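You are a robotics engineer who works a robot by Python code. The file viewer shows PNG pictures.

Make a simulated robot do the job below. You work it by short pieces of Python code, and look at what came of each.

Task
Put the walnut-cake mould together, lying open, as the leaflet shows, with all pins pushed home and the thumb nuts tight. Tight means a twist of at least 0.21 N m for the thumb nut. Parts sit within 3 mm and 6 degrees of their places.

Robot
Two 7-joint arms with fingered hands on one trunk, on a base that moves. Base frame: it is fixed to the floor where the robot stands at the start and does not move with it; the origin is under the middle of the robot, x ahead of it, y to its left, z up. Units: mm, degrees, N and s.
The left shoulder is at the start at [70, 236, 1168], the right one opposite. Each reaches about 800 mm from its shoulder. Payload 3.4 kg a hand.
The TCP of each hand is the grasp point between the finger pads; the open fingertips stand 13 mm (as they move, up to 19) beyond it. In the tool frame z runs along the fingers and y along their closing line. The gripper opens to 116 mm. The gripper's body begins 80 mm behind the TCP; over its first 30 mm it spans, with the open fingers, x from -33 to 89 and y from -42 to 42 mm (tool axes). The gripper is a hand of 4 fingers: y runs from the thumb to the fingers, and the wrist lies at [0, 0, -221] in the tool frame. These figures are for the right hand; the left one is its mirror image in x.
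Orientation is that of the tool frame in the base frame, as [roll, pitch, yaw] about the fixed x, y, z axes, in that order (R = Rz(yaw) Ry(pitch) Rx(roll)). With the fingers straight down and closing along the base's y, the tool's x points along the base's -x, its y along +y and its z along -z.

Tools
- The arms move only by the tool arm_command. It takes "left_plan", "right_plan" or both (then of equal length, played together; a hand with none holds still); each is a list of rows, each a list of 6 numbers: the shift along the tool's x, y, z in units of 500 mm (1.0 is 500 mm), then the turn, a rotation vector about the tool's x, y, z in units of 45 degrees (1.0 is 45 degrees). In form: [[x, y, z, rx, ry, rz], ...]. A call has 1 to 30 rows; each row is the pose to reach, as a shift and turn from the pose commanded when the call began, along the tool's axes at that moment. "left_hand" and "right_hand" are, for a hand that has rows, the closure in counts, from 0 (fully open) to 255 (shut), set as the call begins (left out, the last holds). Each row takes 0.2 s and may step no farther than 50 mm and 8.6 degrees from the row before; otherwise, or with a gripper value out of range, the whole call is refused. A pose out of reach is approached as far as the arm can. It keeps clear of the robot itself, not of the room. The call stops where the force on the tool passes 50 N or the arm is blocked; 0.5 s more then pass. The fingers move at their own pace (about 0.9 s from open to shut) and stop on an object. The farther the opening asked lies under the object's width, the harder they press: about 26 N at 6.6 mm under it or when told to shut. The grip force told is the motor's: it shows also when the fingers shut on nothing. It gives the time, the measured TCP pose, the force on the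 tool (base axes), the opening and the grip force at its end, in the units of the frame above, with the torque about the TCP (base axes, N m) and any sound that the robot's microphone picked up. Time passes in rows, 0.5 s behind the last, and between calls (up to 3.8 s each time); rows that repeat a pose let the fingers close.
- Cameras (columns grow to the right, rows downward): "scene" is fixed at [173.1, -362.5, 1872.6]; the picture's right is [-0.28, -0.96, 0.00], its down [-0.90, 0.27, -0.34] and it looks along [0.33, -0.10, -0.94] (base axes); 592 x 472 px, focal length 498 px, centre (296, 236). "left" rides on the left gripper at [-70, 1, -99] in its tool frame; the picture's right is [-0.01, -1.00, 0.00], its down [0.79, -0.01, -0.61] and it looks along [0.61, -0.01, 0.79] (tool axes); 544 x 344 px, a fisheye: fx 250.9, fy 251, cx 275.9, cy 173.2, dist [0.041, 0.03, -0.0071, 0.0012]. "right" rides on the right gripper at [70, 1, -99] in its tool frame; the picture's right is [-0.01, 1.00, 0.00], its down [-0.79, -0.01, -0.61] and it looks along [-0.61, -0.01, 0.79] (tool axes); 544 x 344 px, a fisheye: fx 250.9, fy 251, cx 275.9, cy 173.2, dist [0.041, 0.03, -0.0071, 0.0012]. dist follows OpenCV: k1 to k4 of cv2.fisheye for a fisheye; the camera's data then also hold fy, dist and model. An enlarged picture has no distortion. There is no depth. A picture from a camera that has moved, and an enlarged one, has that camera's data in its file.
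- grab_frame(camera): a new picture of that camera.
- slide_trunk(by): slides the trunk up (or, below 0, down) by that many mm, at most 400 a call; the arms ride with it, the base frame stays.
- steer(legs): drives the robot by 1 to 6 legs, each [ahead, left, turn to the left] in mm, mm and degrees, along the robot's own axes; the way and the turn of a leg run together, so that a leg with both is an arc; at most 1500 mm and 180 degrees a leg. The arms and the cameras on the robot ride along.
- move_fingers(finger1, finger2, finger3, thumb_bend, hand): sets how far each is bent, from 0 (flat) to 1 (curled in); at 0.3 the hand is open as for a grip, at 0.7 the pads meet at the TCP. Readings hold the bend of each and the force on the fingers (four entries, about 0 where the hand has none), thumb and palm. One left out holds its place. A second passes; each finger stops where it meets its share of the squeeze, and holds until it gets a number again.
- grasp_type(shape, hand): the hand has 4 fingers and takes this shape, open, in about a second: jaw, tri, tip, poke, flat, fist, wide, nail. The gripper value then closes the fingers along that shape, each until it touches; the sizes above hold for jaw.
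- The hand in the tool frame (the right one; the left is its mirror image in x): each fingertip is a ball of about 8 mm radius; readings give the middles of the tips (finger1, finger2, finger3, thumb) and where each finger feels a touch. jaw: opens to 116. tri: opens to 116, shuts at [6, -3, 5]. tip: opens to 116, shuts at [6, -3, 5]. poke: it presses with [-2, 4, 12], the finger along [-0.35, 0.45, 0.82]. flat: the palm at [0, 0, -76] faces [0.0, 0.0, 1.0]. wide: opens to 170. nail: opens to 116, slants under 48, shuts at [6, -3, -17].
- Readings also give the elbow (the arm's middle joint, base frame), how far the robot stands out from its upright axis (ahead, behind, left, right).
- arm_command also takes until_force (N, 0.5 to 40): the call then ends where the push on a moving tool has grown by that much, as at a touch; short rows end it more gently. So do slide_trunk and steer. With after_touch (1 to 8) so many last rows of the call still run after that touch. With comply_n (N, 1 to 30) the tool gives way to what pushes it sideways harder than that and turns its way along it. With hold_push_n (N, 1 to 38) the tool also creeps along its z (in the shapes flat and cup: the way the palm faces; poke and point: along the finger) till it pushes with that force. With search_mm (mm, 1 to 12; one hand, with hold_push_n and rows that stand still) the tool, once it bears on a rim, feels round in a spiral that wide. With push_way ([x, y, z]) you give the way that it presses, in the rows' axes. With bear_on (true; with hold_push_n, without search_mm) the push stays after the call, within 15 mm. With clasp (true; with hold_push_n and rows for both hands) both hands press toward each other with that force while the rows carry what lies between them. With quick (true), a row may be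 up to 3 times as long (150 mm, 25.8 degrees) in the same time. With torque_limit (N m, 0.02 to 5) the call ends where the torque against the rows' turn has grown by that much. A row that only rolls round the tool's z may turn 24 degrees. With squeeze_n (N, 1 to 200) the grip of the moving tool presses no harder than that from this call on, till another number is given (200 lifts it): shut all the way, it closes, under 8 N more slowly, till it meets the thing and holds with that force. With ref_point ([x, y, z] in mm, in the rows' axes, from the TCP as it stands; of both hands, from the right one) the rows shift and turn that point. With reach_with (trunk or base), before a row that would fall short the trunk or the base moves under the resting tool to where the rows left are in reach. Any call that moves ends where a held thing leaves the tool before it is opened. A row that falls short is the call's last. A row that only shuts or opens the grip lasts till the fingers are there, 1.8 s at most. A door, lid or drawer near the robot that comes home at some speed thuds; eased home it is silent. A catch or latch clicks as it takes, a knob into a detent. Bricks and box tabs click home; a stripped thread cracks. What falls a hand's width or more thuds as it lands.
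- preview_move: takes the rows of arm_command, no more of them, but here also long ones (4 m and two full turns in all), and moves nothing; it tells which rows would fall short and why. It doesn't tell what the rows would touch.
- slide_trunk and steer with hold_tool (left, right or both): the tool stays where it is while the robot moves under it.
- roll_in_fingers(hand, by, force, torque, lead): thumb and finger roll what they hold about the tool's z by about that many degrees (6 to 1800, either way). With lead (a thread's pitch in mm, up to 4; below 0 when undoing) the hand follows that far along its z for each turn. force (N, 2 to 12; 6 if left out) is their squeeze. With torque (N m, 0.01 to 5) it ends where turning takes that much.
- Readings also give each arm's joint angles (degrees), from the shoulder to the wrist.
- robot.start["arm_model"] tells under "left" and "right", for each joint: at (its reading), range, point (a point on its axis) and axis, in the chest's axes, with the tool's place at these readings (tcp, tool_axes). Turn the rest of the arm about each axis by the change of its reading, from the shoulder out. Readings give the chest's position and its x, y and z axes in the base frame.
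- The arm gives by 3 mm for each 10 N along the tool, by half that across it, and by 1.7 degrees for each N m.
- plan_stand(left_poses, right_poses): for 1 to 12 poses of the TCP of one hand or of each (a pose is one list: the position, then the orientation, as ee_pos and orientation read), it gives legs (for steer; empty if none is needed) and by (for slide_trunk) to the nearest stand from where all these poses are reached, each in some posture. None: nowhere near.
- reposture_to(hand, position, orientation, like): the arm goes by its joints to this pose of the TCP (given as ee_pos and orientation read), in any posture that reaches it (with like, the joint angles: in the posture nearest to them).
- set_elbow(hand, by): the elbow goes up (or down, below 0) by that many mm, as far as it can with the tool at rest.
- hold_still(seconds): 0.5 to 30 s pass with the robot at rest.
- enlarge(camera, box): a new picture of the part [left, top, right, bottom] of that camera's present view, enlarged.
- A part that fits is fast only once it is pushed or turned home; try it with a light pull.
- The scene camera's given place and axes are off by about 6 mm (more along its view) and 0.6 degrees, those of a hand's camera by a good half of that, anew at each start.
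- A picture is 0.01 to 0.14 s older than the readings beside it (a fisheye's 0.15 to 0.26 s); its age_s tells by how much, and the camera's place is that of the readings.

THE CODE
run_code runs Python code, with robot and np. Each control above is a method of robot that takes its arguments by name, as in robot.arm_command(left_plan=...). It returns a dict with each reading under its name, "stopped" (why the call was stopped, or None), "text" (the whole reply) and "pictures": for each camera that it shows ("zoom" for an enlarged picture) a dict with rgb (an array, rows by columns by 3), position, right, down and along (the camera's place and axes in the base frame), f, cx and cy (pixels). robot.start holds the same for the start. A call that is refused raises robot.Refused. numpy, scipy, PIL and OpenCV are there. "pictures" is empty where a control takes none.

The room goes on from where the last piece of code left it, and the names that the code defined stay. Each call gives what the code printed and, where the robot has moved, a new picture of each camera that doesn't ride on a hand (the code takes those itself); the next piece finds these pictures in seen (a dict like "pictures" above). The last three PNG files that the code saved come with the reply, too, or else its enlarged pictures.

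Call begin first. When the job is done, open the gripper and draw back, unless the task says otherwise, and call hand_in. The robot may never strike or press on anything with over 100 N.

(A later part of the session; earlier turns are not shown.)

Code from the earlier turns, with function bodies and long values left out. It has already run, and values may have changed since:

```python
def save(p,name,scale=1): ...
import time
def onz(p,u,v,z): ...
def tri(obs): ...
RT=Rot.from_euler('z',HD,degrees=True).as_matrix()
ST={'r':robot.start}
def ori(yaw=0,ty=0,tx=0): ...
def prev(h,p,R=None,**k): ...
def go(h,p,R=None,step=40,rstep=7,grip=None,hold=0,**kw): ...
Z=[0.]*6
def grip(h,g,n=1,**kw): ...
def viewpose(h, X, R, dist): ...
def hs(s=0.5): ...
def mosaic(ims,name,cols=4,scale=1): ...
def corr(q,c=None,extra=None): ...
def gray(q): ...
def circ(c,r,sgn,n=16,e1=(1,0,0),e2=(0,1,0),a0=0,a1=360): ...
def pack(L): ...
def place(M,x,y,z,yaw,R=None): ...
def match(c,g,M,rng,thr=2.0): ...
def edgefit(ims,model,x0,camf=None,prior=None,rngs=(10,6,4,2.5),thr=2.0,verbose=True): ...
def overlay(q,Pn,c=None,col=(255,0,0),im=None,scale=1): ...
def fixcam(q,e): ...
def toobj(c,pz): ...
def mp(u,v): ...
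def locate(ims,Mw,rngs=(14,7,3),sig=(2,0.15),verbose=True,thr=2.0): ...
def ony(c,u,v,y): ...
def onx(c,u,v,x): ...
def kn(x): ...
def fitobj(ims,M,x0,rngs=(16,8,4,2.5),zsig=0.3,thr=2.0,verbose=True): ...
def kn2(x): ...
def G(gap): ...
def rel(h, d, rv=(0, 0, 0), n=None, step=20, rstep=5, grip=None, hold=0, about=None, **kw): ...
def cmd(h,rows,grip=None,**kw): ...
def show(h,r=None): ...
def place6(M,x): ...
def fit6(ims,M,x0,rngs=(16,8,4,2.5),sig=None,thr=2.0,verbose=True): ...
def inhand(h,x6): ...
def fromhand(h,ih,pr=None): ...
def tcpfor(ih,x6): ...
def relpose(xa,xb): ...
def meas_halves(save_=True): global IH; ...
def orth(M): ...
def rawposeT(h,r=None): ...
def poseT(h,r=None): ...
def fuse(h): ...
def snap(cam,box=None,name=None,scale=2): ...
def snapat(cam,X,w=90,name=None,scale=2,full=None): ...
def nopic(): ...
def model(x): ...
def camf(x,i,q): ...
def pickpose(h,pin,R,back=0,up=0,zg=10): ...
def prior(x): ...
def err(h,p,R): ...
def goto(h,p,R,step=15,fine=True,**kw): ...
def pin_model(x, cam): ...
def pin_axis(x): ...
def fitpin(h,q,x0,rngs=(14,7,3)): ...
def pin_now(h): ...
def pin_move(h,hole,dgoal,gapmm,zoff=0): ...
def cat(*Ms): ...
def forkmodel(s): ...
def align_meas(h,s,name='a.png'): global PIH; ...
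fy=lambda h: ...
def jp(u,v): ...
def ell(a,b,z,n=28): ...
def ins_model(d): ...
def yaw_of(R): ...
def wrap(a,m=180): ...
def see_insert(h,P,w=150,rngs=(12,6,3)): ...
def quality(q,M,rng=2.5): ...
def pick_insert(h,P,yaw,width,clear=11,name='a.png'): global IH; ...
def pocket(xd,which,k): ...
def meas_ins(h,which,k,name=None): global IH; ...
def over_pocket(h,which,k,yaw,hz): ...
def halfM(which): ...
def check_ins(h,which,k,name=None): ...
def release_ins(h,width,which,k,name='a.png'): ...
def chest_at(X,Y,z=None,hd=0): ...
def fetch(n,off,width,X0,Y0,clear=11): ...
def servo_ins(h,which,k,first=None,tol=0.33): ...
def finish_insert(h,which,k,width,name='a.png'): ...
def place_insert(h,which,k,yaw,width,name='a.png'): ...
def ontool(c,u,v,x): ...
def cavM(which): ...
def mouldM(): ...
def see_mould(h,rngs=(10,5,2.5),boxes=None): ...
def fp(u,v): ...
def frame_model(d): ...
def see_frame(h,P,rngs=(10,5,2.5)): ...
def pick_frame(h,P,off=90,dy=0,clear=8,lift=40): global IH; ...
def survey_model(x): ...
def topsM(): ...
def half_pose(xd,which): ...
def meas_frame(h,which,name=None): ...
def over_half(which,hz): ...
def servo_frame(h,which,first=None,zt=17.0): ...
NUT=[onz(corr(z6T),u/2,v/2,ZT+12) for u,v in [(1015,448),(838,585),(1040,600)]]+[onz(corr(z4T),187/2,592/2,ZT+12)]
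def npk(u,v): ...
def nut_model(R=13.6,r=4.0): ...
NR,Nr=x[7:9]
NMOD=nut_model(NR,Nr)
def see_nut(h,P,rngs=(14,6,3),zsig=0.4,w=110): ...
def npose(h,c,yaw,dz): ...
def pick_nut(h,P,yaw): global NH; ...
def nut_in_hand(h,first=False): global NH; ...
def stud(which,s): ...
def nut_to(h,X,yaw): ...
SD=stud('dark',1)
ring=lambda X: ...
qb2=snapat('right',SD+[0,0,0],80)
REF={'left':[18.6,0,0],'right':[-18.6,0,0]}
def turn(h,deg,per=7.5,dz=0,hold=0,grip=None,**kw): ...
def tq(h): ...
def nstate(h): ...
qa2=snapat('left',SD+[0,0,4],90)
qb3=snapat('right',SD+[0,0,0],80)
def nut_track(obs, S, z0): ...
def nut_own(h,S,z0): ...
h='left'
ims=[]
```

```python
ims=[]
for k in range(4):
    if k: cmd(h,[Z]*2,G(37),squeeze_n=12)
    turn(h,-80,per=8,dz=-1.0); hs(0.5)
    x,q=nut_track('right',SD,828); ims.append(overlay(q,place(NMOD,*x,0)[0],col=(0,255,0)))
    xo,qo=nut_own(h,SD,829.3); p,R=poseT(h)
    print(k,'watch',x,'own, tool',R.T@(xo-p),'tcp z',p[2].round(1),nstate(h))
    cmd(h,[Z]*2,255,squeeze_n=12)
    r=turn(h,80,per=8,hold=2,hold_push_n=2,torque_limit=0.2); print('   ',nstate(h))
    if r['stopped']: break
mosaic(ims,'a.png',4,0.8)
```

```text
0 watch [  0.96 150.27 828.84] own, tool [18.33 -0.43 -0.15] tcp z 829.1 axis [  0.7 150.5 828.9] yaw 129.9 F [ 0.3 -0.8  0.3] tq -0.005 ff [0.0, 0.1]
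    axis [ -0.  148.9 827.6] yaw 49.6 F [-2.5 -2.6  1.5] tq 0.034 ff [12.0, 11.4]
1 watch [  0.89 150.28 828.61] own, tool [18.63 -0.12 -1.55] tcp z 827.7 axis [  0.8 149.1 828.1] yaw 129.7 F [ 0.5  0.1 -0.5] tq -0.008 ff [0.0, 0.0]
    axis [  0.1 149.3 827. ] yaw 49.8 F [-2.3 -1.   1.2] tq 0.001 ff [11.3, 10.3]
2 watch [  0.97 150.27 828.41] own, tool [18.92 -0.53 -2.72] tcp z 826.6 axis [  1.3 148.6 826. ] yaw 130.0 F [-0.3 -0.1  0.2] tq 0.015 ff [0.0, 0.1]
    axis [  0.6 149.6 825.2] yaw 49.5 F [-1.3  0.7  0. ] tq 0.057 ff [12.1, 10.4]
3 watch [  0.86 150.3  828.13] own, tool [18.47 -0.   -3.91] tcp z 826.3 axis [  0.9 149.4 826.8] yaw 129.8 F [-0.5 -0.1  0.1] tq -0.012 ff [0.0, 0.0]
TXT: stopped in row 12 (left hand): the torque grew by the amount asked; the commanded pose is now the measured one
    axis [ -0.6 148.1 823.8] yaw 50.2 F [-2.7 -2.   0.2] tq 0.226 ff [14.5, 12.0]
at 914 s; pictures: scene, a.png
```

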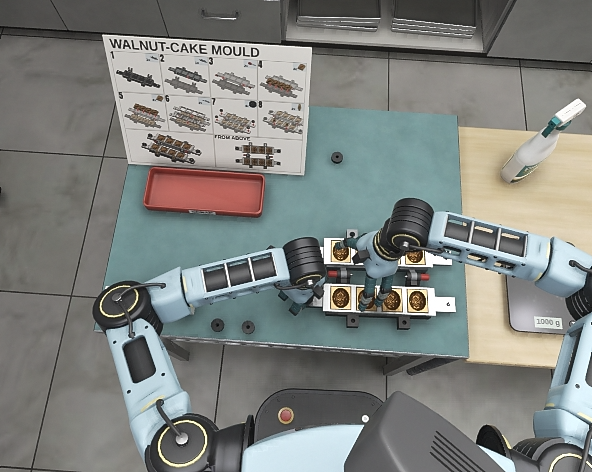

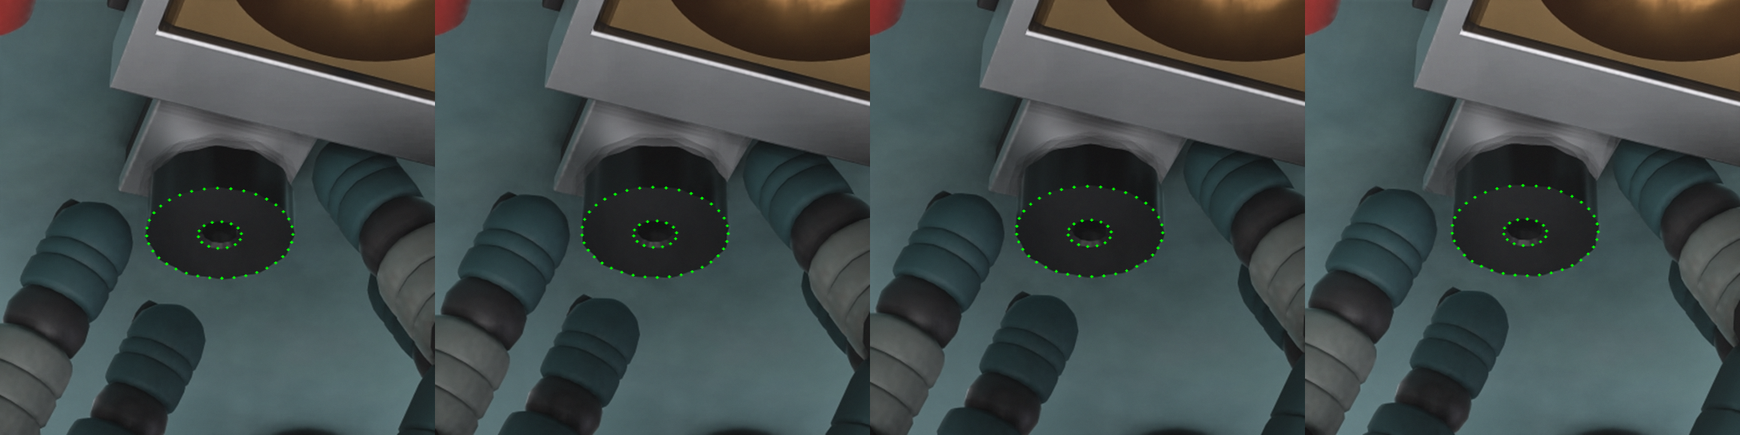

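```python
def recenter(h,S,zn,dzt=1.0):
    # nut top seen by the hand's own camera; bring the pinch point onto it
    xo,qo=nut_own(h,S,zn); p,R=poseT(h); want=xo+[0,0,dzt]-R@np.array(REF[h]); return want-p,xo
def strokes(h,obs,S,zn,n,sq=12,lim=0.15,verbose=True):
    for k in range(n):
        cmd(h,[Z]*2,G(37),squeeze_n=sq)
        back=wrap(yaw_of(rawposeT(h)[1])-(YC[h]+39),360)
        turn(h,back,per=8); hs(0.5)
        if obs:
            x,q=nut_track(obs,S,zn-0.2); zn=x[2]
        d,xo=recenter(h,S,zn+ZOFF)
        if np.abs(d).max()>0.7: rel(h,d*0.7,n=1)
        cmd(h,[Z]*2,255,squeeze_n=sq)
        r=turn(h,78,per=8,dz=0.2,hold=2,torque_limit=lim)
        if verbose: print(k,'zn %.2f'%zn,'d',d.round(1),nstate(h))
        if not obs: zn-=0.217
        if r['stopped']: return zn,True
    return zn,False
YC={'left':90,'right':90}; ZOFF=0.4
cmd(h,[Z]*2,G(37),squeeze_n=12); rel(h,[0.5,1,5],n=3)
zn,stopped=strokes('left','right',SD,827.9,10)
q=snapat('right',SD,80,'a.png',1)
```

```text
0 zn 827.90 d [ 1.2  1.  -0. ] axis [  1.1 150.  828.4] yaw 51.0 F [ 0.1  0.8 -1.4] tq 0.008 ff [10.7, 9.9]
1 zn 827.70 d [ 0.3 -0.1  0.4] axis [  1.5 149.9 829.3] yaw 50.7 F [-0.4 -1.3 -1.5] tq 0.001 ff [8.9, 9.4]
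2 zn 827.46 d [0.1 0.2 0.3] axis [  0.6 148.8 830. ] yaw 50.8 F [-1.2 -1.7 -1.8] tq 0.048 ff [11.6, 11.7]
3 zn 827.34 d [ 0.4 -0.6 -0.6] axis [  2.  148.8 827.7] yaw 51.0 F [-0.1 -0.9 -2. ] tq 0.011 ff [9.7, 9.6]
4 zn 827.11 d [ 0.4  0.  -0.7] axis [ -0.2 149.  828.9] yaw 50.9 F [-3.2 -1.6 -0.9] tq 0.017 ff [10.4, 9.1]
5 zn 826.85 d [0.  0.1 0.7] axis [  1.2 150.2 828.9] yaw 50.6 F [-3.  -1.1 -1.2] tq 0.030 ff [11.7, 10.2]
6 zn 826.72 d [-0.8  1.5  2.5] axis [ -0.6 150.3 829.2] yaw 50.7 F [-0.2 -0.1 -2. ] tq -0.008 ff [10.7, 11.4]
7 zn 826.45 d [ 0.5 -0.5 -1.3] axis [  1.1 149.3 829. ] yaw 51.1 F [-0.1 -0.3 -2.6] tq 0.029 ff [9.7, 10.1]
8 zn 826.25 d [-0.9  0.7  1.2] axis [  1.4 150.2 828.9] yaw 50.7 F [ 0.6  1.  -0.6] tq 0.064 ff [9.5, 9.1]
9 zn 826.01 d [ 1.4 -1.4 -1.9] axis [  0.9 149.6 826.7] yaw 51.0 F [-0.8 -0.7 -0.5] tq 0.034 ff [11.1, 10.3]
at 1034 s; pictures: scene, a.png
```

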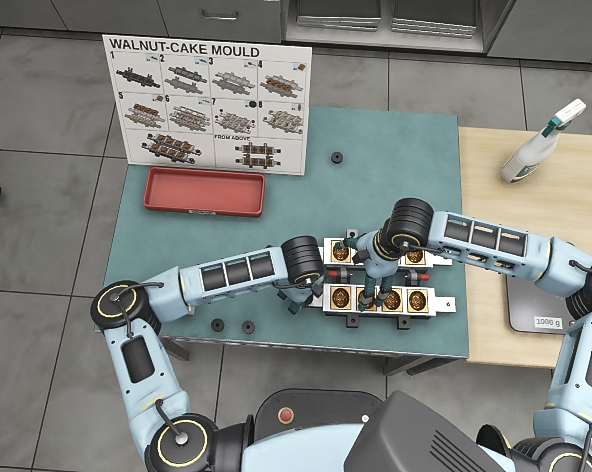

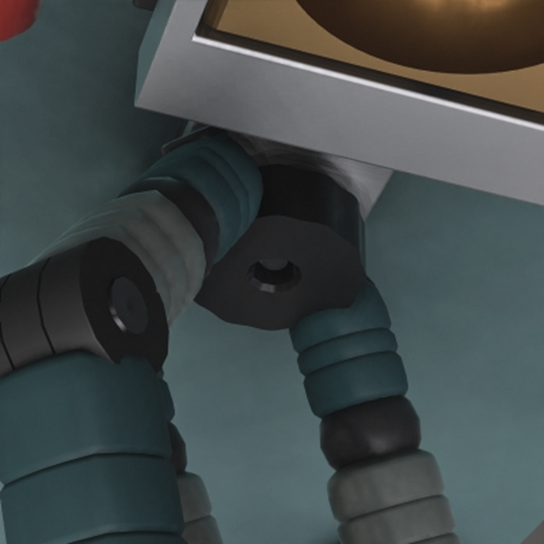

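```python
zn,stopped=strokes('left','right',SD,zn,10)
q=snapat('right',SD,80,'a.png',1)
```

```text
0 zn 826.79 d [-1.   0.3  0.3] axis [  1.  150.3 827.6] yaw 50.7 F [ 0.4 -0.5  0.3] tq 0.029 ff [9.4, 10.3]
1 zn 825.62 d [ 1.3 -0.2 -1.2] axis [  1.1 148.9 826.4] yaw 50.7 F [-3.2 -1.6 -1. ] tq 0.057 ff [9.8, 9.7]
2 zn 825.50 d [-2.   1.3  2.7] axis [  0.3 149.8 829.3] yaw 51.0 F [ 0.2  0.4 -1.7] tq 0.052 ff [11.3, 11.6]
3 zn 825.14 d [ 1.4 -0.7 -1.1] axis [  1.3 149.8 827.8] yaw 50.7 F [-3.1 -0.9 -1.2] tq 0.053 ff [11.8, 9.5]
TXT: stopped in row 6 (left hand): the torque grew by the amount asked; the commanded pose is now the measured one
4 zn 825.02 d [-0.9  0.7 -0.2] axis [ -0.8 150.  828.3] yaw 94.7 F [-1.1 -0.5 -1.3] tq 0.111 ff [10.1, 9.7]
at 1091 s; pictures: scene, a.png
```

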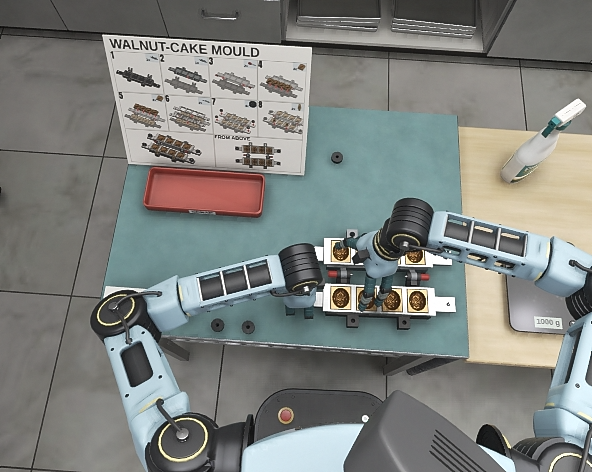

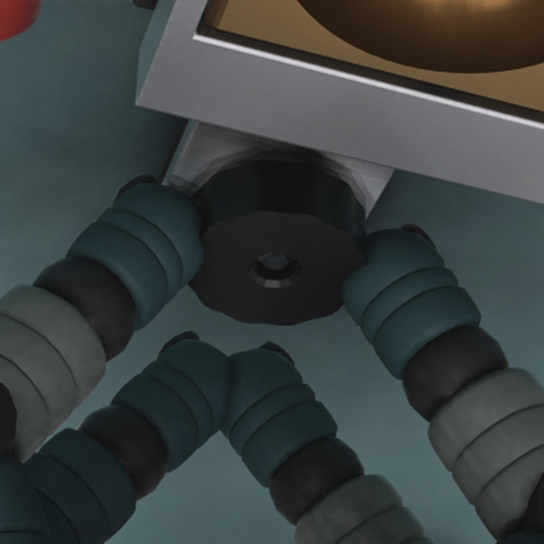

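```python
def lobes(q,c):
    # phase of the 12 lobes (deg, table yaw, mod 30) from the top face's outline
    M=place(pack(circ([0,0,0],NR,0,120)),*c,0); cam=corr(q); ok,pt,n=match(cam,gray(q),M,7,1.0)
    P3=np.array([onz(cam,u,v,c[2]) for u,v in pt])-c; rr=np.hypot(P3[:,0],P3[:,1]); a=np.arctan2(P3[:,1],P3[:,0]); ok&=np.abs(rr-NR)<0.8
    A=np.stack([np.ones_like(a),np.cos(a),np.sin(a),np.cos(12*a),np.sin(12*a)],1)[ok]; s=np.linalg.lstsq(A,rr[ok],rcond=None)[0]
    return np.degrees(np.arctan2(s[4],s[3]))/12,np.hypot(s[3],s[4])
def tighten(h,S,zn,goal=0.33,start=125):
    cmd(h,[Z]*2,G(37),squeeze_n=200)
    turn(h,wrap(yaw_of(rawposeT(h)[1])-start,360),per=8); hs(0.5)
    for it in range(3):
        d,xo=recenter(h,S,zn,1.0); print('d',d.round(1))
        if np.abs(d).max()<0.8: break
        rel(h,d*0.7,n=1,until_force=3); hs(0.5)
    x,q=nut_own(h,S,zn); print('lobes before',lobes(q,x))
    cmd(h,[Z]*4,255,squeeze_n=26); hs(0.5); print(nstate(h)); t0_=tq(h)
    for k in range(22):
        turn(h,3,per=3,hold=3); t=tq(h); print('  ',nstate(h))
        if t>goal or yaw_of(rawposeT(h)[1])%360<start-65: break
    hs(1.0); print('held',nstate(h))
    return tq(h)
tighten('left',SD,825.2)
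x,q=nut_own('left',SD,825.2); print(lobes(q,x)); save(q,'a.png')
```

```text
d [ 0.8 -0.   0.6]
lobes before (np.float64(-2.46174494727179), np.float64(0.2383901803910022))
axis [ -0.4 150.2 826.8] yaw 125.1 F [-0.9 -0.3 -0.1] tq 0.198 ff [23.0, 22.3]
   axis [ -0.1 150.2 826.7] yaw 122.2 F [-0.6 -0.8 -1. ] tq 0.197 ff [23.8, 23.1]
   axis [  0.4 151.2 826.8] yaw 119.4 F [-1.1  0.7  0.2] tq 0.191 ff [24.1, 24.2]
   axis [  0.8 151.6 827.4] yaw 116.2 F [-0.3  1.6 -0.4] tq 0.142 ff [22.4, 23.8]
   axis [  0.3 153.5 825.9] yaw 113.3 F [-3.6  5.8  0.9] tq 0.049 ff [21.6, 22.7]
   axis [  0.7 151.8 825.4] yaw 110.4 F [-4.1  7.8 -0.4] tq 0.120 ff [21.5, 23.0]
   axis [  0.8 154.  827.2] yaw 107.3 F [-2.7  8.3  0.3] tq 0.221 ff [20.6, 23.9]
   axis [ -0.5 154.  826.4] yaw 104.5 F [-2.2  7.8  0. ] tq 0.223 ff [20.8, 23.9]
   axis [  1.1 152.7 826.8] yaw 101.5 F [-0.9  9.4 -0.8] tq 0.212 ff [20.8, 24.8]
   axis [ -0.2 154.2 826.4] yaw 98.3 F [-1.   8.5  0.4] tq 0.256 ff [20.7, 25.1]
   axis [  1.8 155.1 826.2] yaw 95.5 F [-2.  10.1 -0.7] tq 0.269 ff [20.8, 24.7]
   axis [  0.6 153.9 826.4] yaw 92.5 F [-1.1  9.4  0.3] tq 0.263 ff [21.0, 24.6]
   axis [  1.4 154.3 827.2] yaw 89.3 F [-0.2  9.4 -0.6] tq 0.226 ff [21.1, 24.9]
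   axis [  0.9 155.6 826.8] yaw 86.6 F [ 1.3 10.3  1. ] tq 0.247 ff [20.5, 25.8]
   axis [ -0.5 154.2 827. ] yaw 83.4 F [1.4 9.4 0. ] tq 0.224 ff [23.8, 26.5]
   axis [  1.1 153.5 826.9] yaw 80.4 F [0.2 6.6 1. ] tq 0.176 ff [25.0, 24.0]
   axis [  0.1 151.7 826.6] yaw 77.1 F [ 0.1  3.6 -0.9] tq 0.114 ff [24.5, 23.7]
   axis [  0.4 151.2 827.5] yaw 74.3 F [-0.   3.3 -1. ] tq 0.187 ff [24.4, 23.8]
   axis [  1.2 151.3 826.8] yaw 71.2 F [ 1.8  1.1 -0.9] tq 0.265 ff [24.2, 24.8]
   axis [  1.4 150.7 827. ] yaw 68.3 F [ 1.7  1.4 -0.7] tq 0.270 ff [24.4, 25.2]
   axis [ -0.1 151.3 825.4] yaw 65.3 F [ 1.4  2.4 -0.9] tq 0.284 ff [24.6, 25.2]
   axis [  1.1 150.2 826.6] yaw 62.4 F [ 0.1  1.1 -1.2] tq 0.248 ff [25.6, 24.5]
   axis [  1.2 151.6 826.4] yaw 59.4 F [-0.9  1.6 -1.7] tq 0.330 ff [25.9, 24.5]
held axis [  1.2 151.6 826.4] yaw 59.4 F [-0.8  1.4 -2.3] tq 0.286 ff [26.0, 24.4]
(np.float64(-1.966899715815239), np.float64(0.21265778775450078))
at 1121 s; pictures: scene, a.png
```

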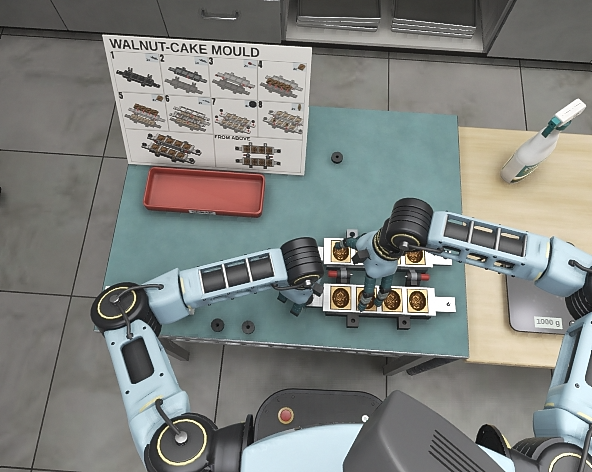

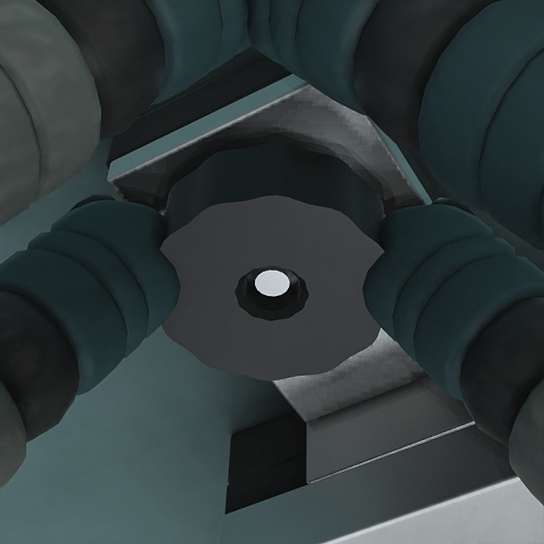

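```python
def lob(h,S,zn):
    x,q=nut_own(h,S,zn); return lobes(q,x)[0]
def lobw(obs,S,zn):
    x,q=nut_track(obs,S,zn); return lobes(q,x)[0]
h='left'
cmd(h,[Z]*2,G(37),squeeze_n=200)
turn(h,wrap(yaw_of(rawposeT(h)[1])-120,360),per=8); hs(0.5)
for it in range(3):
    d,xo=recenter(h,SD,825.2,0.5); print('d',d.round(1))
    if np.abs(d).max()<0.8: break
    rel(h,d*0.7,n=1,until_force=3); hs(0.5)
print('open',nstate(h),'%.1f %.1f'%(lob(h,SD,825.2),lobw('right',SD,825)))
cmd(h,[Z]*4,255,squeeze_n=200); hs(0.5); print('shut',nstate(h),'%.1f %.1f'%(lob(h,SD,825.2),lobw('right',SD,825)))
ims=[]
for k in range(12):
    turn(h,3,per=3,hold=3); print('  ',nstate(h),'%.1f %.1f'%(lob(h,SD,825.2),lobw('right',SD,825)),np.array(ST['r']['left_fingertips'])[1:3].round(0).tolist())
    if k%3==0: ims.append(nut_own(h,SD,825.2)[1]['rgb'])
    if tq(h)>0.4: break
mosaic(ims,'a.png',4,0.75)
```

```text
d [ 0.5 -0.   0.3]
open axis [ -0.2 151.6 827.3] yaw 119.7 F [0.6 0.1 0.2] tq 0.039 ff [0.0, 0.0] -2.1 -2.0
shut axis [ -0.2 151.7 826.8] yaw 119.6 F [ 0.1 -0.1 -0.4] tq -0.091 ff [22.2, 22.1] -1.5 -1.2
   axis [ -0.  151.2 826.7] yaw 117.1 F [-0.3  0.2 -1.5] tq 0.023 ff [21.5, 21.3] -1.8 -2.3 [[19.0, 18.0, 4.0], [19.0, -18.0, 4.0]]
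   axis [  0.8 149.9 826.1] yaw 114.3 F [-0.4 -1.3 -1.4] tq 0.147 ff [21.7, 21.4] -2.6 -3.0 [[19.0, 16.0, 4.0], [19.0, -18.0, 4.0]]
   axis [  1.1 151.2 826.7] yaw 111.1 F [-0.4  0.9 -1.5] tq 0.181 ff [21.9, 21.5] -2.9 -3.1 [[19.0, 16.0, 4.0], [19.0, -18.0, 4.0]]
   axis [  0.  150.4 826.8] yaw 108.1 F [ 0.1  1.  -1.1] tq 0.213 ff [22.5, 22.5] -2.7 -2.8 [[19.0, 16.0, 4.0], [19.0, -18.0, 4.0]]
   axis [  1.  150.1 826.8] yaw 105.4 F [-1.4  0.3 -0.9] tq 0.293 ff [23.3, 22.9] -2.7 -3.7 [[19.0, 16.0, 4.0], [19.0, -18.0, 4.0]]
   axis [  0.7 149.6 826.9] yaw 102.3 F [-0.3  0.4 -0.3] tq 0.323 ff [23.7, 23.5] -4.9 -4.5 [[19.0, 16.0, 4.0], [19.0, -18.0, 4.0]]
   axis [  0.1 149.6 827.3] yaw 99.6 F [-1.3 -0.4 -1.4] tq 0.346 ff [24.1, 23.2] -6.8 -7.3 [[19.0, 16.0, 4.0], [19.0, -18.0, 4.0]]
   axis [  0.2 148.5 827. ] yaw 96.5 F [-0.7 -0.5 -1.1] tq 0.303 ff [24.3, 23.5] -9.3 -11.1 [[19.0, 16.0, 4.0], [19.0, -18.0, 4.0]]
   axis [  0.3 151.3 827.2] yaw 93.6 F [-0.3  0.1 -2.3] tq 0.336 ff [24.3, 23.8] -11.6 -12.1 [[19.0, 16.0, 4.0], [19.0, -18.0, 4.0]]
   axis [  0.9 149.9 825.8] yaw 90.5 F [-0.8 -0.6 -1.3] tq 0.384 ff [24.4, 24.5] -14.5 -12.6 [[19.0, 16.0, 4.0], [19.0, -18.0, 4.0]]
   axis [  0.9 150.8 826.4] yaw 87.4 F [ 1.1 -1.  -1.3] tq 0.279 ff [24.4, 24.3] 13.4 12.7 [[19.0, 16.0, 4.0], [19.0, -18.0, 4.0]]
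   axis [  1.6 149.7 827.6] yaw 84.7 F [ 0.1 -0.4 -1.5] tq 0.367 ff [25.1, 25.0] 10.8 12.3 [[19.0, 16.0, 4.0], [19.0, -18.0, 4.0]]
at 1142 s; pictures: scene, a.png
```

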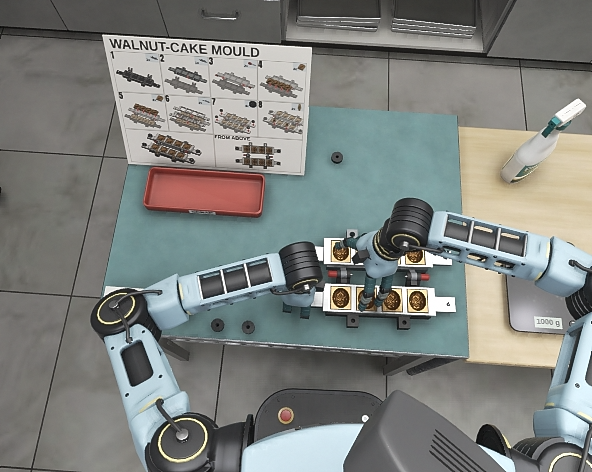

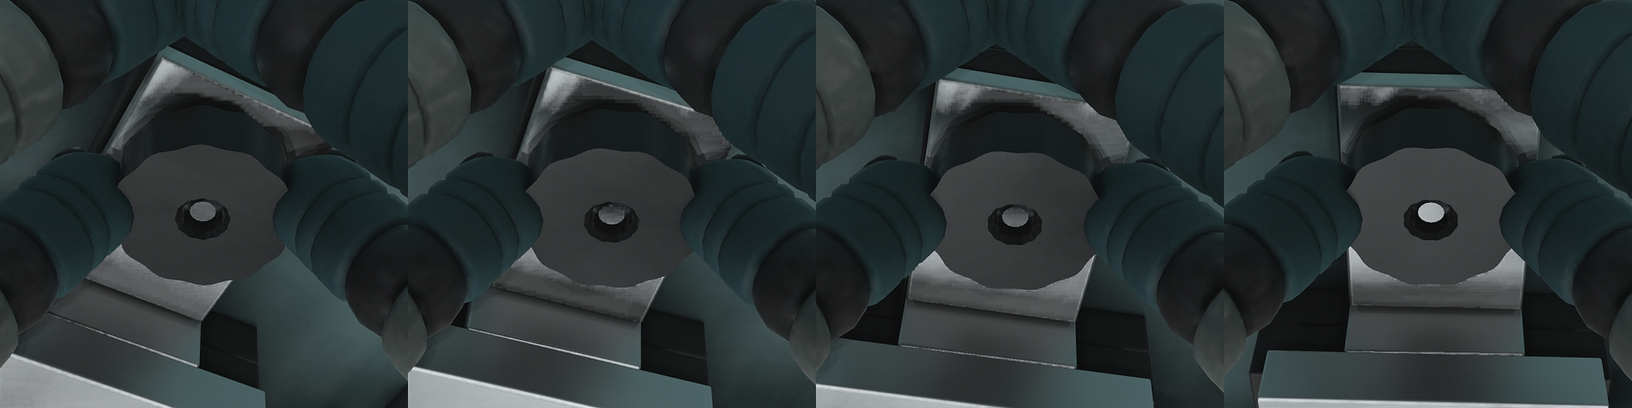

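```python
cmd(h,[Z]*3,G(37),squeeze_n=200); hs(0.5); print('after',lob(h,SD,825.2))
rel(h,[0,0,15],n=3); rel(h,[0,10,45],n=3)
go('left',[-30,260,890],ori(0),step=30)
pick_nut('left',NUT[1],-90); print(ST['r']['left_joint angles'])
```

```text
after 11.727181913363344
seen [-61.77 336.96 815.08] [-0.75 -1.5   1.71]
left T [-60.8 317.2 816. ] eul [179.9  -0.2  90. ] F [-0.5  0.   0. ] M [ 0.    0.03 -0.01] gap 38.8 ff [0.0, 0.0, 0.0, 0.0]
seen [-60.77 336.81 815.15] [0.03 0.63 0.13]
left T [-61.3 317.9 816.1] eul [180.   -0.2  90. ] F [ 0.5 -0.3 -0.8] M [0.01 0.   0.  ] gap 7.5 ff [0.0, 9.5, 9.6, 0.0]
[[-19.0, 5.7, 3.7], [19.3, 18.6, 4.2], [19.2, -19.4, 4.6], [-18.0, -5.0, 2.5]]
left T [-62.2 317.8 871.1] eul [-179.7    0.    90. ] F [-0.7 -0.5 -0.1] M [0.01 0.01 0.  ] gap 7.5 ff [0.0, 9.1, 9.5, 0.0]
nut in hand [21.51 -0.81  0.85] tilt [ 0.81 -0.23]
[59.2, 79.2, -75.4, 140.9, -105.6, 84.6, -118.0]
at 1169 s; pictures: scene, a.png
```

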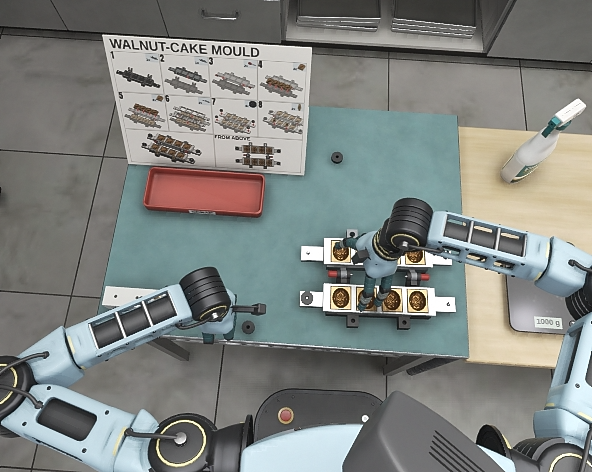

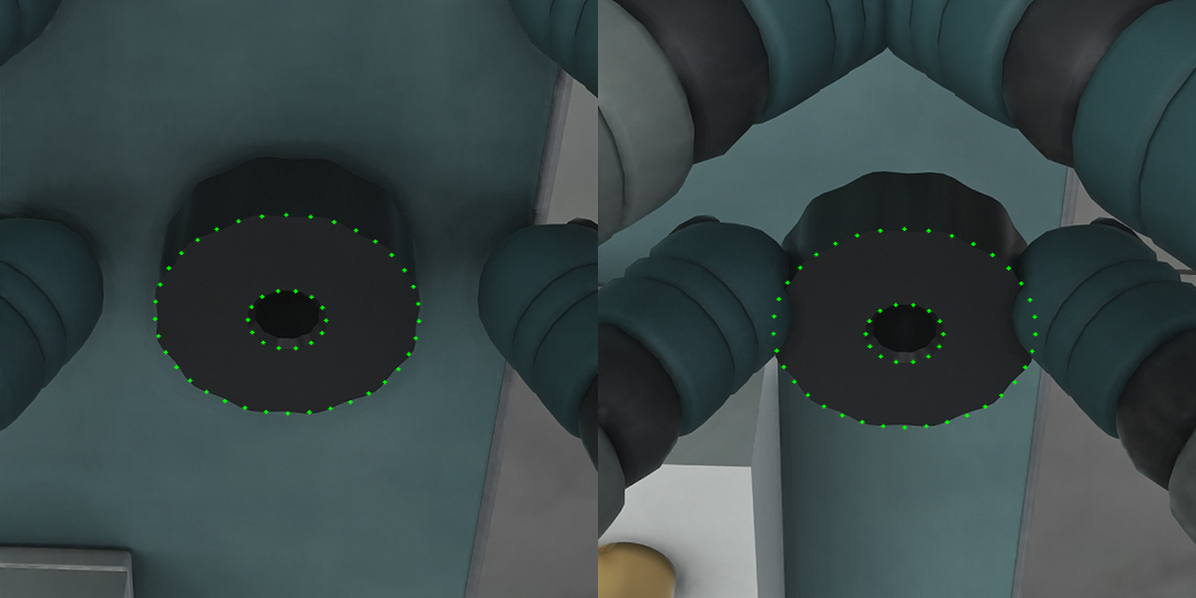

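```python
SL=stud('light',1); print(SL)
go('left',[-20,260,895],ori(0),step=30)
R=ori(100,-15); p=viewpose('right',SL+[0,0,10],R,250); print(p,prev('right',p,R).split('\n')[0]); go('right',p,R)
r=go('left',*nut_to('left',SL+[0,0,55],129),step=30); print(r['left_joint angles'])
def hover_view(h,obs,S):
    goto(h,*nut_to(h,S+[0,0,12+23],129),step=8)
    x,qa=nut_in_hand(h); qc=snapat(h,S+[0,0,6],100); ims=[overlay(qc,np.r_[ring(S),place6(NMOD,x)[0]],col=(0,255,0),scale=1.4)]; qb=None
    if obs:
        qb=snapat(obs,S+[0,0,12],80); ims.append(overlay(qb,np.r_[ring(S),place6(NMOD,x)[0]],col=(0,255,0),scale=1.4))
    mosaic(ims,'a.png',len(ims),1); print('nut - stud',x[:3]-S); return x,qc,qb
x,qc,qb=hover_view('left','right',SL)
```

```text
[105.27 150.72 825.3 ]
[122.05  46.88 909.09] every row is in reach
[62.6, 29.7, -67.1, 99.0, -112.6, 101.8, 101.7]
nut in hand [21.3  -0.82 -0.08] tilt [0.16 0.56]
nut - stud [-0.14  0.75 36.24]
at 1186 s; pictures: scene, a.png
```

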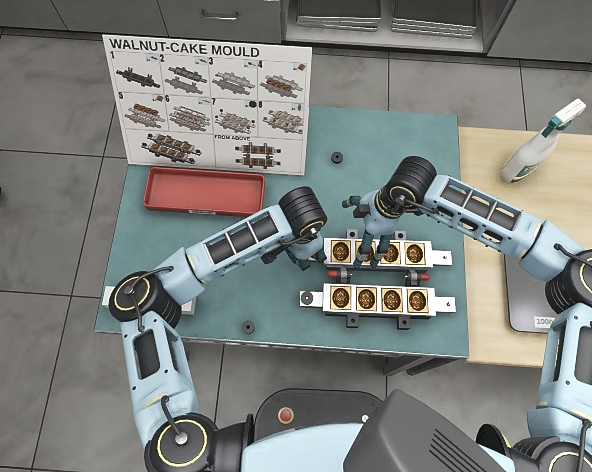

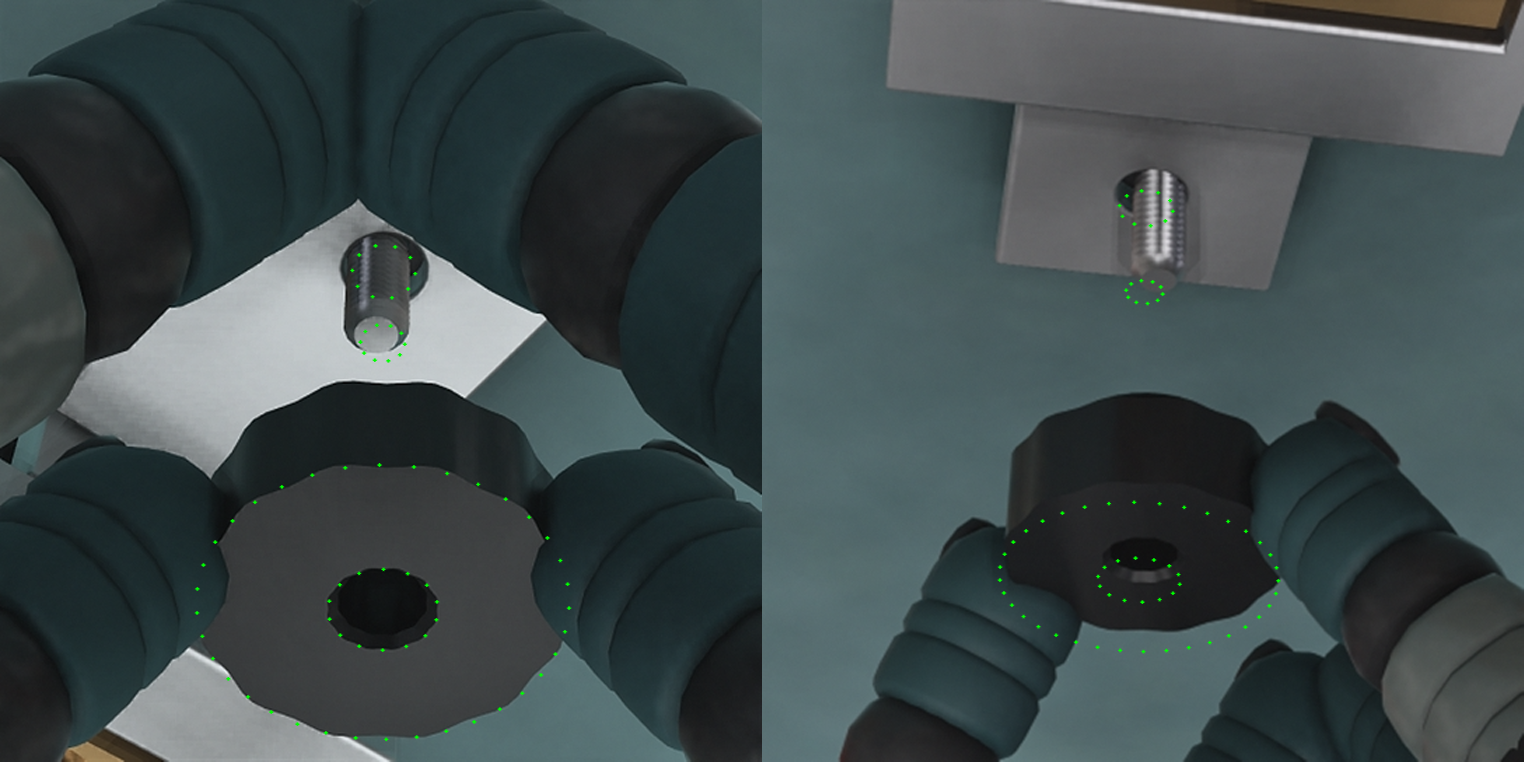

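```python
def stereo_off(qc,qb,s1,n1,s2,n2):
    ca,cb=corr(qc),corr(qb)
    st=tri([(ca,s1[0]/1.4,s1[1]/1.4),(cb,(s2[0]-762)/1.4,s2[1]/1.4)]); nt=tri([(ca,n1[0]/1.4,n1[1]/1.4),(cb,(n2[0]-762)/1.4,n2[1]/1.4)])
    print(st,nt,nt[0]-st[0]); return nt[0]-st[0],st[0]
def nut_down(h,e):
    rel(h,[-e[0],-e[1],-(e[2]-12-4)],n=5); hs(0.4)
    r=rel(h,[0,0,-13],n=18,until_force=2.5); hs(0.5); print(nstate(h)); return r
e,st=stereo_off(qc,qb,(376,334),(383,609),(1156,282),(1144,560))
r=nut_down('left',e)
qa2=snapat('left',SL+[0,0,4],90); qb2=snapat('right',SL,80)
mosaic([qa2['rgb'],qb2['rgb']],'a.png',2,0.9)
```

```text
(array([104.35, 150.44, 824.12]), [0.31128968331479706, 0.3112896833147492]) (array([105.3 , 150.46, 860.03]), [0.544729696964449, 0.5447296969644858]) [ 0.95  0.02 35.9 ]
Traceback (most recent call last):
  File "code128", line 9, in <module>
    r=nut_down('left',e)
  File "code128", line 6, in nut_down
    rel(h,[-e[0],-e[1],-(e[2]-12-4)],n=5); hs(0.4)
                                           ~~^^^^^
  File "code15", line 14, in hs
    def hs(s=0.5): return upd(robot.hold_still(seconds=s))
                              ~~~~~~~~~~~~~~~~^^^^^^^^^^^
Refused: 0.4 is not a number from 0.5 to 30
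at 1190 s; pictures: scene
```

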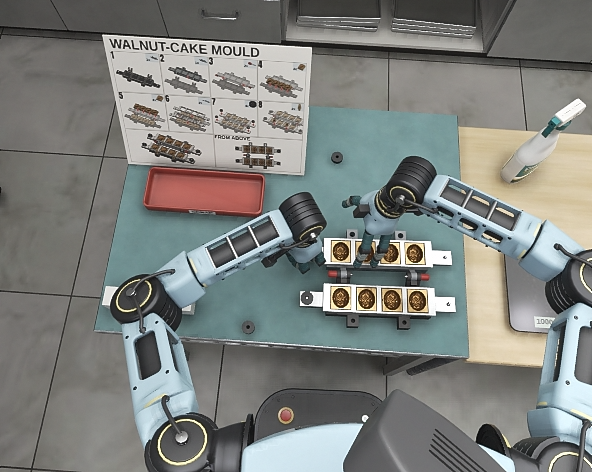

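```python
def nut_down(h,e):
    rel(h,[-e[0],-e[1],-(e[2]-12-4)],n=5); hs(0.5)
    r=rel(h,[0,0,-13],n=18,until_force=2.5); hs(0.5); print(nstate(h)); return r
r=rel(h,[0,0,-13],n=18,until_force=2.5); hs(0.5); print(nstate(h))
qa2=snapat('left',SL+[0,0,4],90); qb2=snapat('right',SL,80)
mosaic([qa2['rgb'],qb2['rgb']],'a.png',2,0.9)
```

```text
TXT: stopped in row 18 (left hand): the force on the tool changed by as much as was asked; the commanded pose now lies on the row's line, as far along as the tool got
axis [101.8 153.6 830.7] yaw 129.1 F [-1.7 -0.8  0.1] tq -0.006 ff [10.2, 9.2]
at 1199 s; pictures: scene, a.png
```

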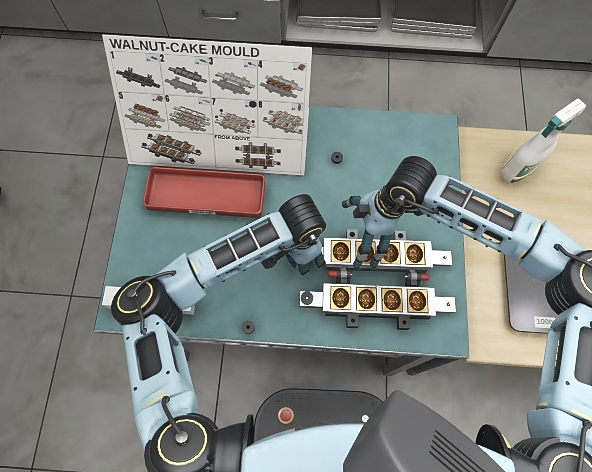

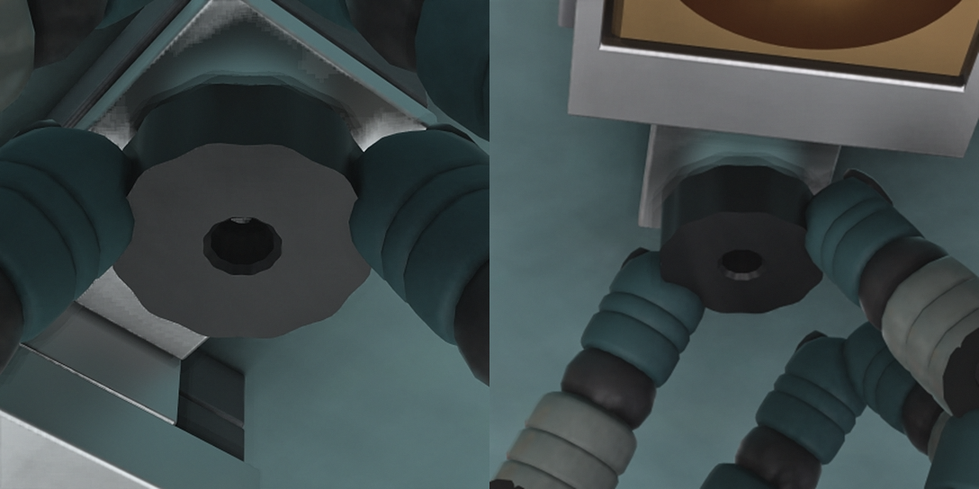

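```python
def first_stroke(h):
    old=REF[h]; REF[h]=[float(NH[0]),float(NH[1]),0.]
    r=turn(h,78,hold=1,hold_push_n=3,torque_limit=0.25); print(nstate(h)); REF[h]=old
    cmd(h,[Z]*2,G(38),squeeze_n=12); rel(h,[0,0,1.5],n=1)
def strokes(h,obs,S,zn,n,sq=12,lim=0.15):
    log=[]
    for k in range(n):
        cmd(h,[Z]*2,G(38),squeeze_n=sq)
        turn(h,wrap(yaw_of(rawposeT(h)[1])-(YC[h]+39),360),per=8); hs(0.5)
        if obs:
            x,q=nut_track(obs,S,zn); zn=x[2] if (k==0 or abs(x[2]-zn)<0.6) else zn
        d,xo=recenter(h,S,zn+ZOFF)
        if np.abs(d).max()>0.7: rel(h,d*(0.8 if np.abs(d).max()>2 else 0.5),n=1)
        cmd(h,[Z]*2,255,squeeze_n=sq)
        r=turn(h,78,per=8,dz=0.2,hold=2,torque_limit=lim)
        log.append('%.2f/%.2f/%.1f'%(zn,tq(h),rawposeT(h)[0][2]))
        zn-=0.21
        if r['stopped']: break
    print(' '.join(log)); print(nstate(h)); return zn,bool(r['stopped'])
SL=np.array([104.6,150.6,825.3])
first_stroke('left')
zn,stopped=strokes('left','right',SL,829,6)
q=snapat('right',SL,80,'a.png',0.9)
```

```text
axis [105.2 150.7 830.3] yaw 50.9 F [2.8 1.4 2.1] tq -0.001 ff [9.1, 11.4]
829.36/0.04/829.0 829.05/0.06/830.6 828.96/0.01/830.4 828.72/0.02/829.3 828.48/0.03/830.4 828.24/0.02/830.0
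axis [104.2 149.  830. ] yaw 51.0 F [-1.2 -2.4 -1.7] tq 0.019 ff [10.9, 10.1]
at 1274 s; pictures: scene, a.png
```

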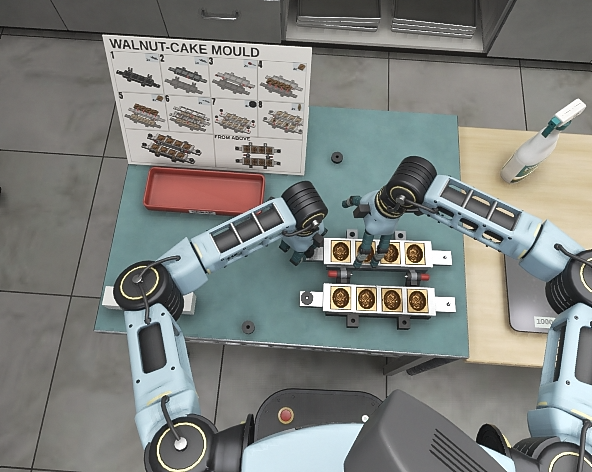

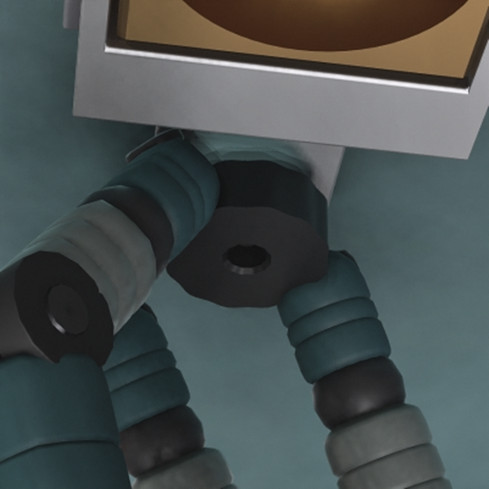

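```python
t0=time.time(); zn,stopped=strokes('left','right',SL,zn,18); print(time.time()-t0)
q=snapat('right',SL,80,'a.png',0.9)
```

```text
TXT: stopped in row 10 (left hand): the torque grew by the amount asked; the commanded pose is now the measured one
828.06/0.04/829.7 827.83/0.02/829.3 827.70/-0.01/828.6 827.44/0.04/828.7 827.23/0.02/828.1 827.00/0.06/829.7 826.81/0.03/828.6 826.76/0.02/828.4 826.47/0.03/827.2 826.19/0.03/828.2 826.00/0.04/826.3 825.82/0.06/827.8 825.59/0.20/827.3 825.58/0.23/827.0
axis [104.9 150.2 827.1] yaw 62.4 F [-0.8  0.7 -1.4] tq 0.229 ff [12.5, 11.2]
394.22694206237793
at 1441 s; pictures: scene, a.png
```

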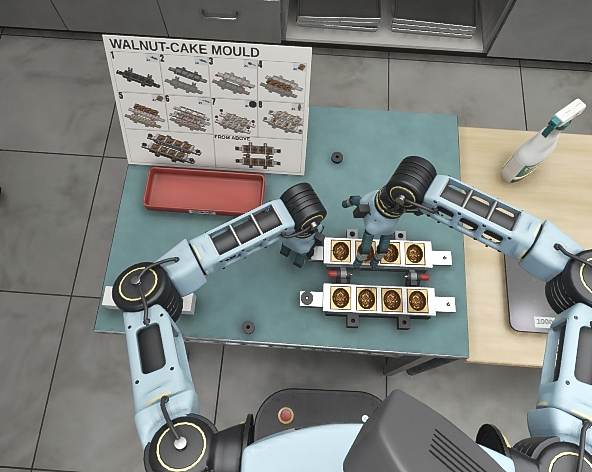

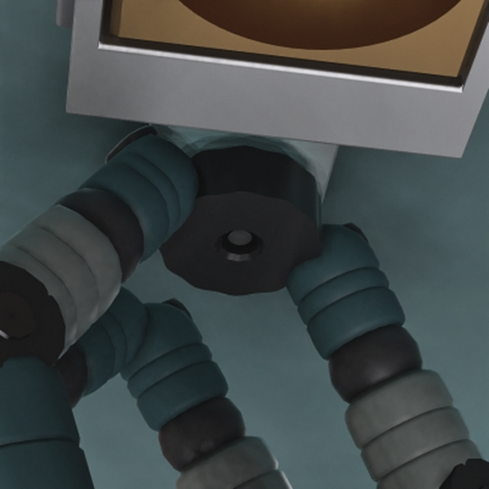

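```python
def tighten(h,S,zn,goal=0.31):
    cmd(h,[Z]*2,G(38),squeeze_n=200)
    turn(h,wrap(yaw_of(rawposeT(h)[1])-115,360),per=8); hs(0.5)
    ph=lob(h,S,zn); start=100+((ph+1.8+90-100)%30)
    turn(h,wrap(yaw_of(rawposeT(h)[1])-start,360),per=8); hs(0.5)
    for it in range(3):
        d,xo=recenter(h,S,zn,0.5)
        if np.abs(d).max()<0.7: break
        rel(h,d*0.7,n=1,until_force=3); hs(0.5)
    ph=lob(h,S,zn); print('open',nstate(h),'phase %.1f'%ph,'d',d.round(1))
    cmd(h,[Z]*4,255,squeeze_n=200); hs(0.5); tot=0; T=[]
    for k in range(18):
        turn(h,3,per=3,hold=3); t=tq(h); p2=lob(h,S,zn); tot+=wrap(ph-p2,30); ph=p2; T.append(t)
        print('   yaw %.0f tq %.3f nut turned %.1f'%(yaw_of(rawposeT(h)[1]),t,tot),fy(h).round(1))
        if len(T)>2 and np.mean(T[-3:])>goal or t>0.42 or yaw_of(rawposeT(h)[1])<55: break
    return np.mean(T[-3:]),tot
print(tighten('left',SL,825.3)); save(nut_own('left',SL,825.3)[1],'a.png',0.9)
```

```text
open axis [106.2 150.9 825.3] yaw 127.9 F [ 0.1 -0.6  0. ] tq 0.035 ff [0.0, 0.1] phase 5.9 d [ 1.4 -1.  -2. ]
   yaw 125 tq -0.003 nut turned -0.0 [-1.   0.8 -1.5]
   yaw 123 tq 0.099 nut turned 0.8 [-2.   1.2 -2.8]
   yaw 119 tq 0.200 nut turned 1.3 [-0.8  1.3 -2. ]
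   yaw 116 tq 0.237 nut turned 1.8 [ 1.6 -0.5 -1.7]
   yaw 114 tq 0.260 nut turned 1.3 [ 1.1  0.2 -1.6]
   yaw 111 tq 0.293 nut turned 2.8 [ 0.2 -1.  -1.6]
   yaw 108 tq 0.300 nut turned 5.9 [-0.1  0.3 -1.4]
   yaw 105 tq 0.343 nut turned 7.5 [-0.7 -0.1 -0.1]
(np.float64(0.3119367171847864), np.float64(7.520983840311912))
at 1464 s; pictures: scene, a.png
```

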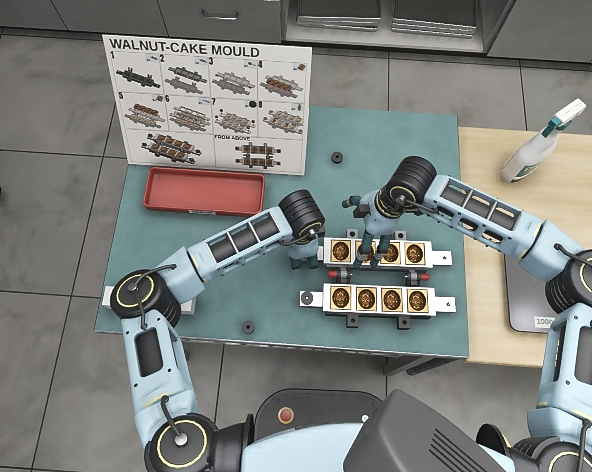

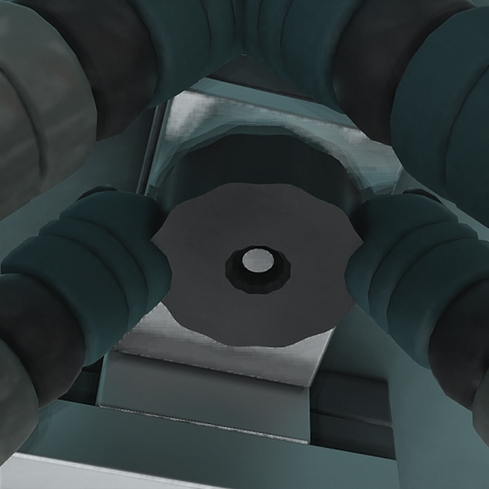

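```python
cmd(h,[Z]*3,G(38),squeeze_n=200); rel(h,[0,0,15],n=3); rel(h,[0,20,80],n=3)
go('left',[60,480,1010],ori(30),grip=0)
go('right',[-30,150,920],ori(100))
pick_nut('right',NUT[2],100); print(ST['r']['right_joint angles'])
```

```text
seen [-63.81 272.05 815.63] [ 0.04 -0.05  0.68]
right T [-60.8 253.1 815.9] eul [179.8  -0.4 -80.3] F [ 0.1  0.  -0.9] M [ 0.02  0.05 -0.01] gap 39.1 ff [0.1, 0.0, 0.0, 0.0]
seen [-63.99 272.03 814.79] [ 0.07  0.26 -0.06]
right T [-60.9 252.9 816.3] eul [179.8  -0.4 -80.3] F [0.1 0.3 0.1] M [0.01 0.01 0.02] gap 5.0 ff [0.0, 10.0, 10.1, 0.1]
[[18.3, 6.1, 4.1], [-18.7, 19.5, 3.6], [-18.9, -16.9, 4.8], [18.8, -4.4, 3.7]]
right T [-59.7 253.3 870.8] eul [179.8  -0.4 -80.3] F [ 1.4 -0.2 -0.8] M [ 0.    0.02 -0.03] gap 5.0 ff [0.1, 9.9, 10.0, 0.0]
nut in hand [-20.06   0.89   1.45] tilt [-0.84 -0.89]
[87.4, -19.5, -100.3, 77.5, -90.4, 80.5, 87.3]
at 1488 s; pictures: scene, a.png
```

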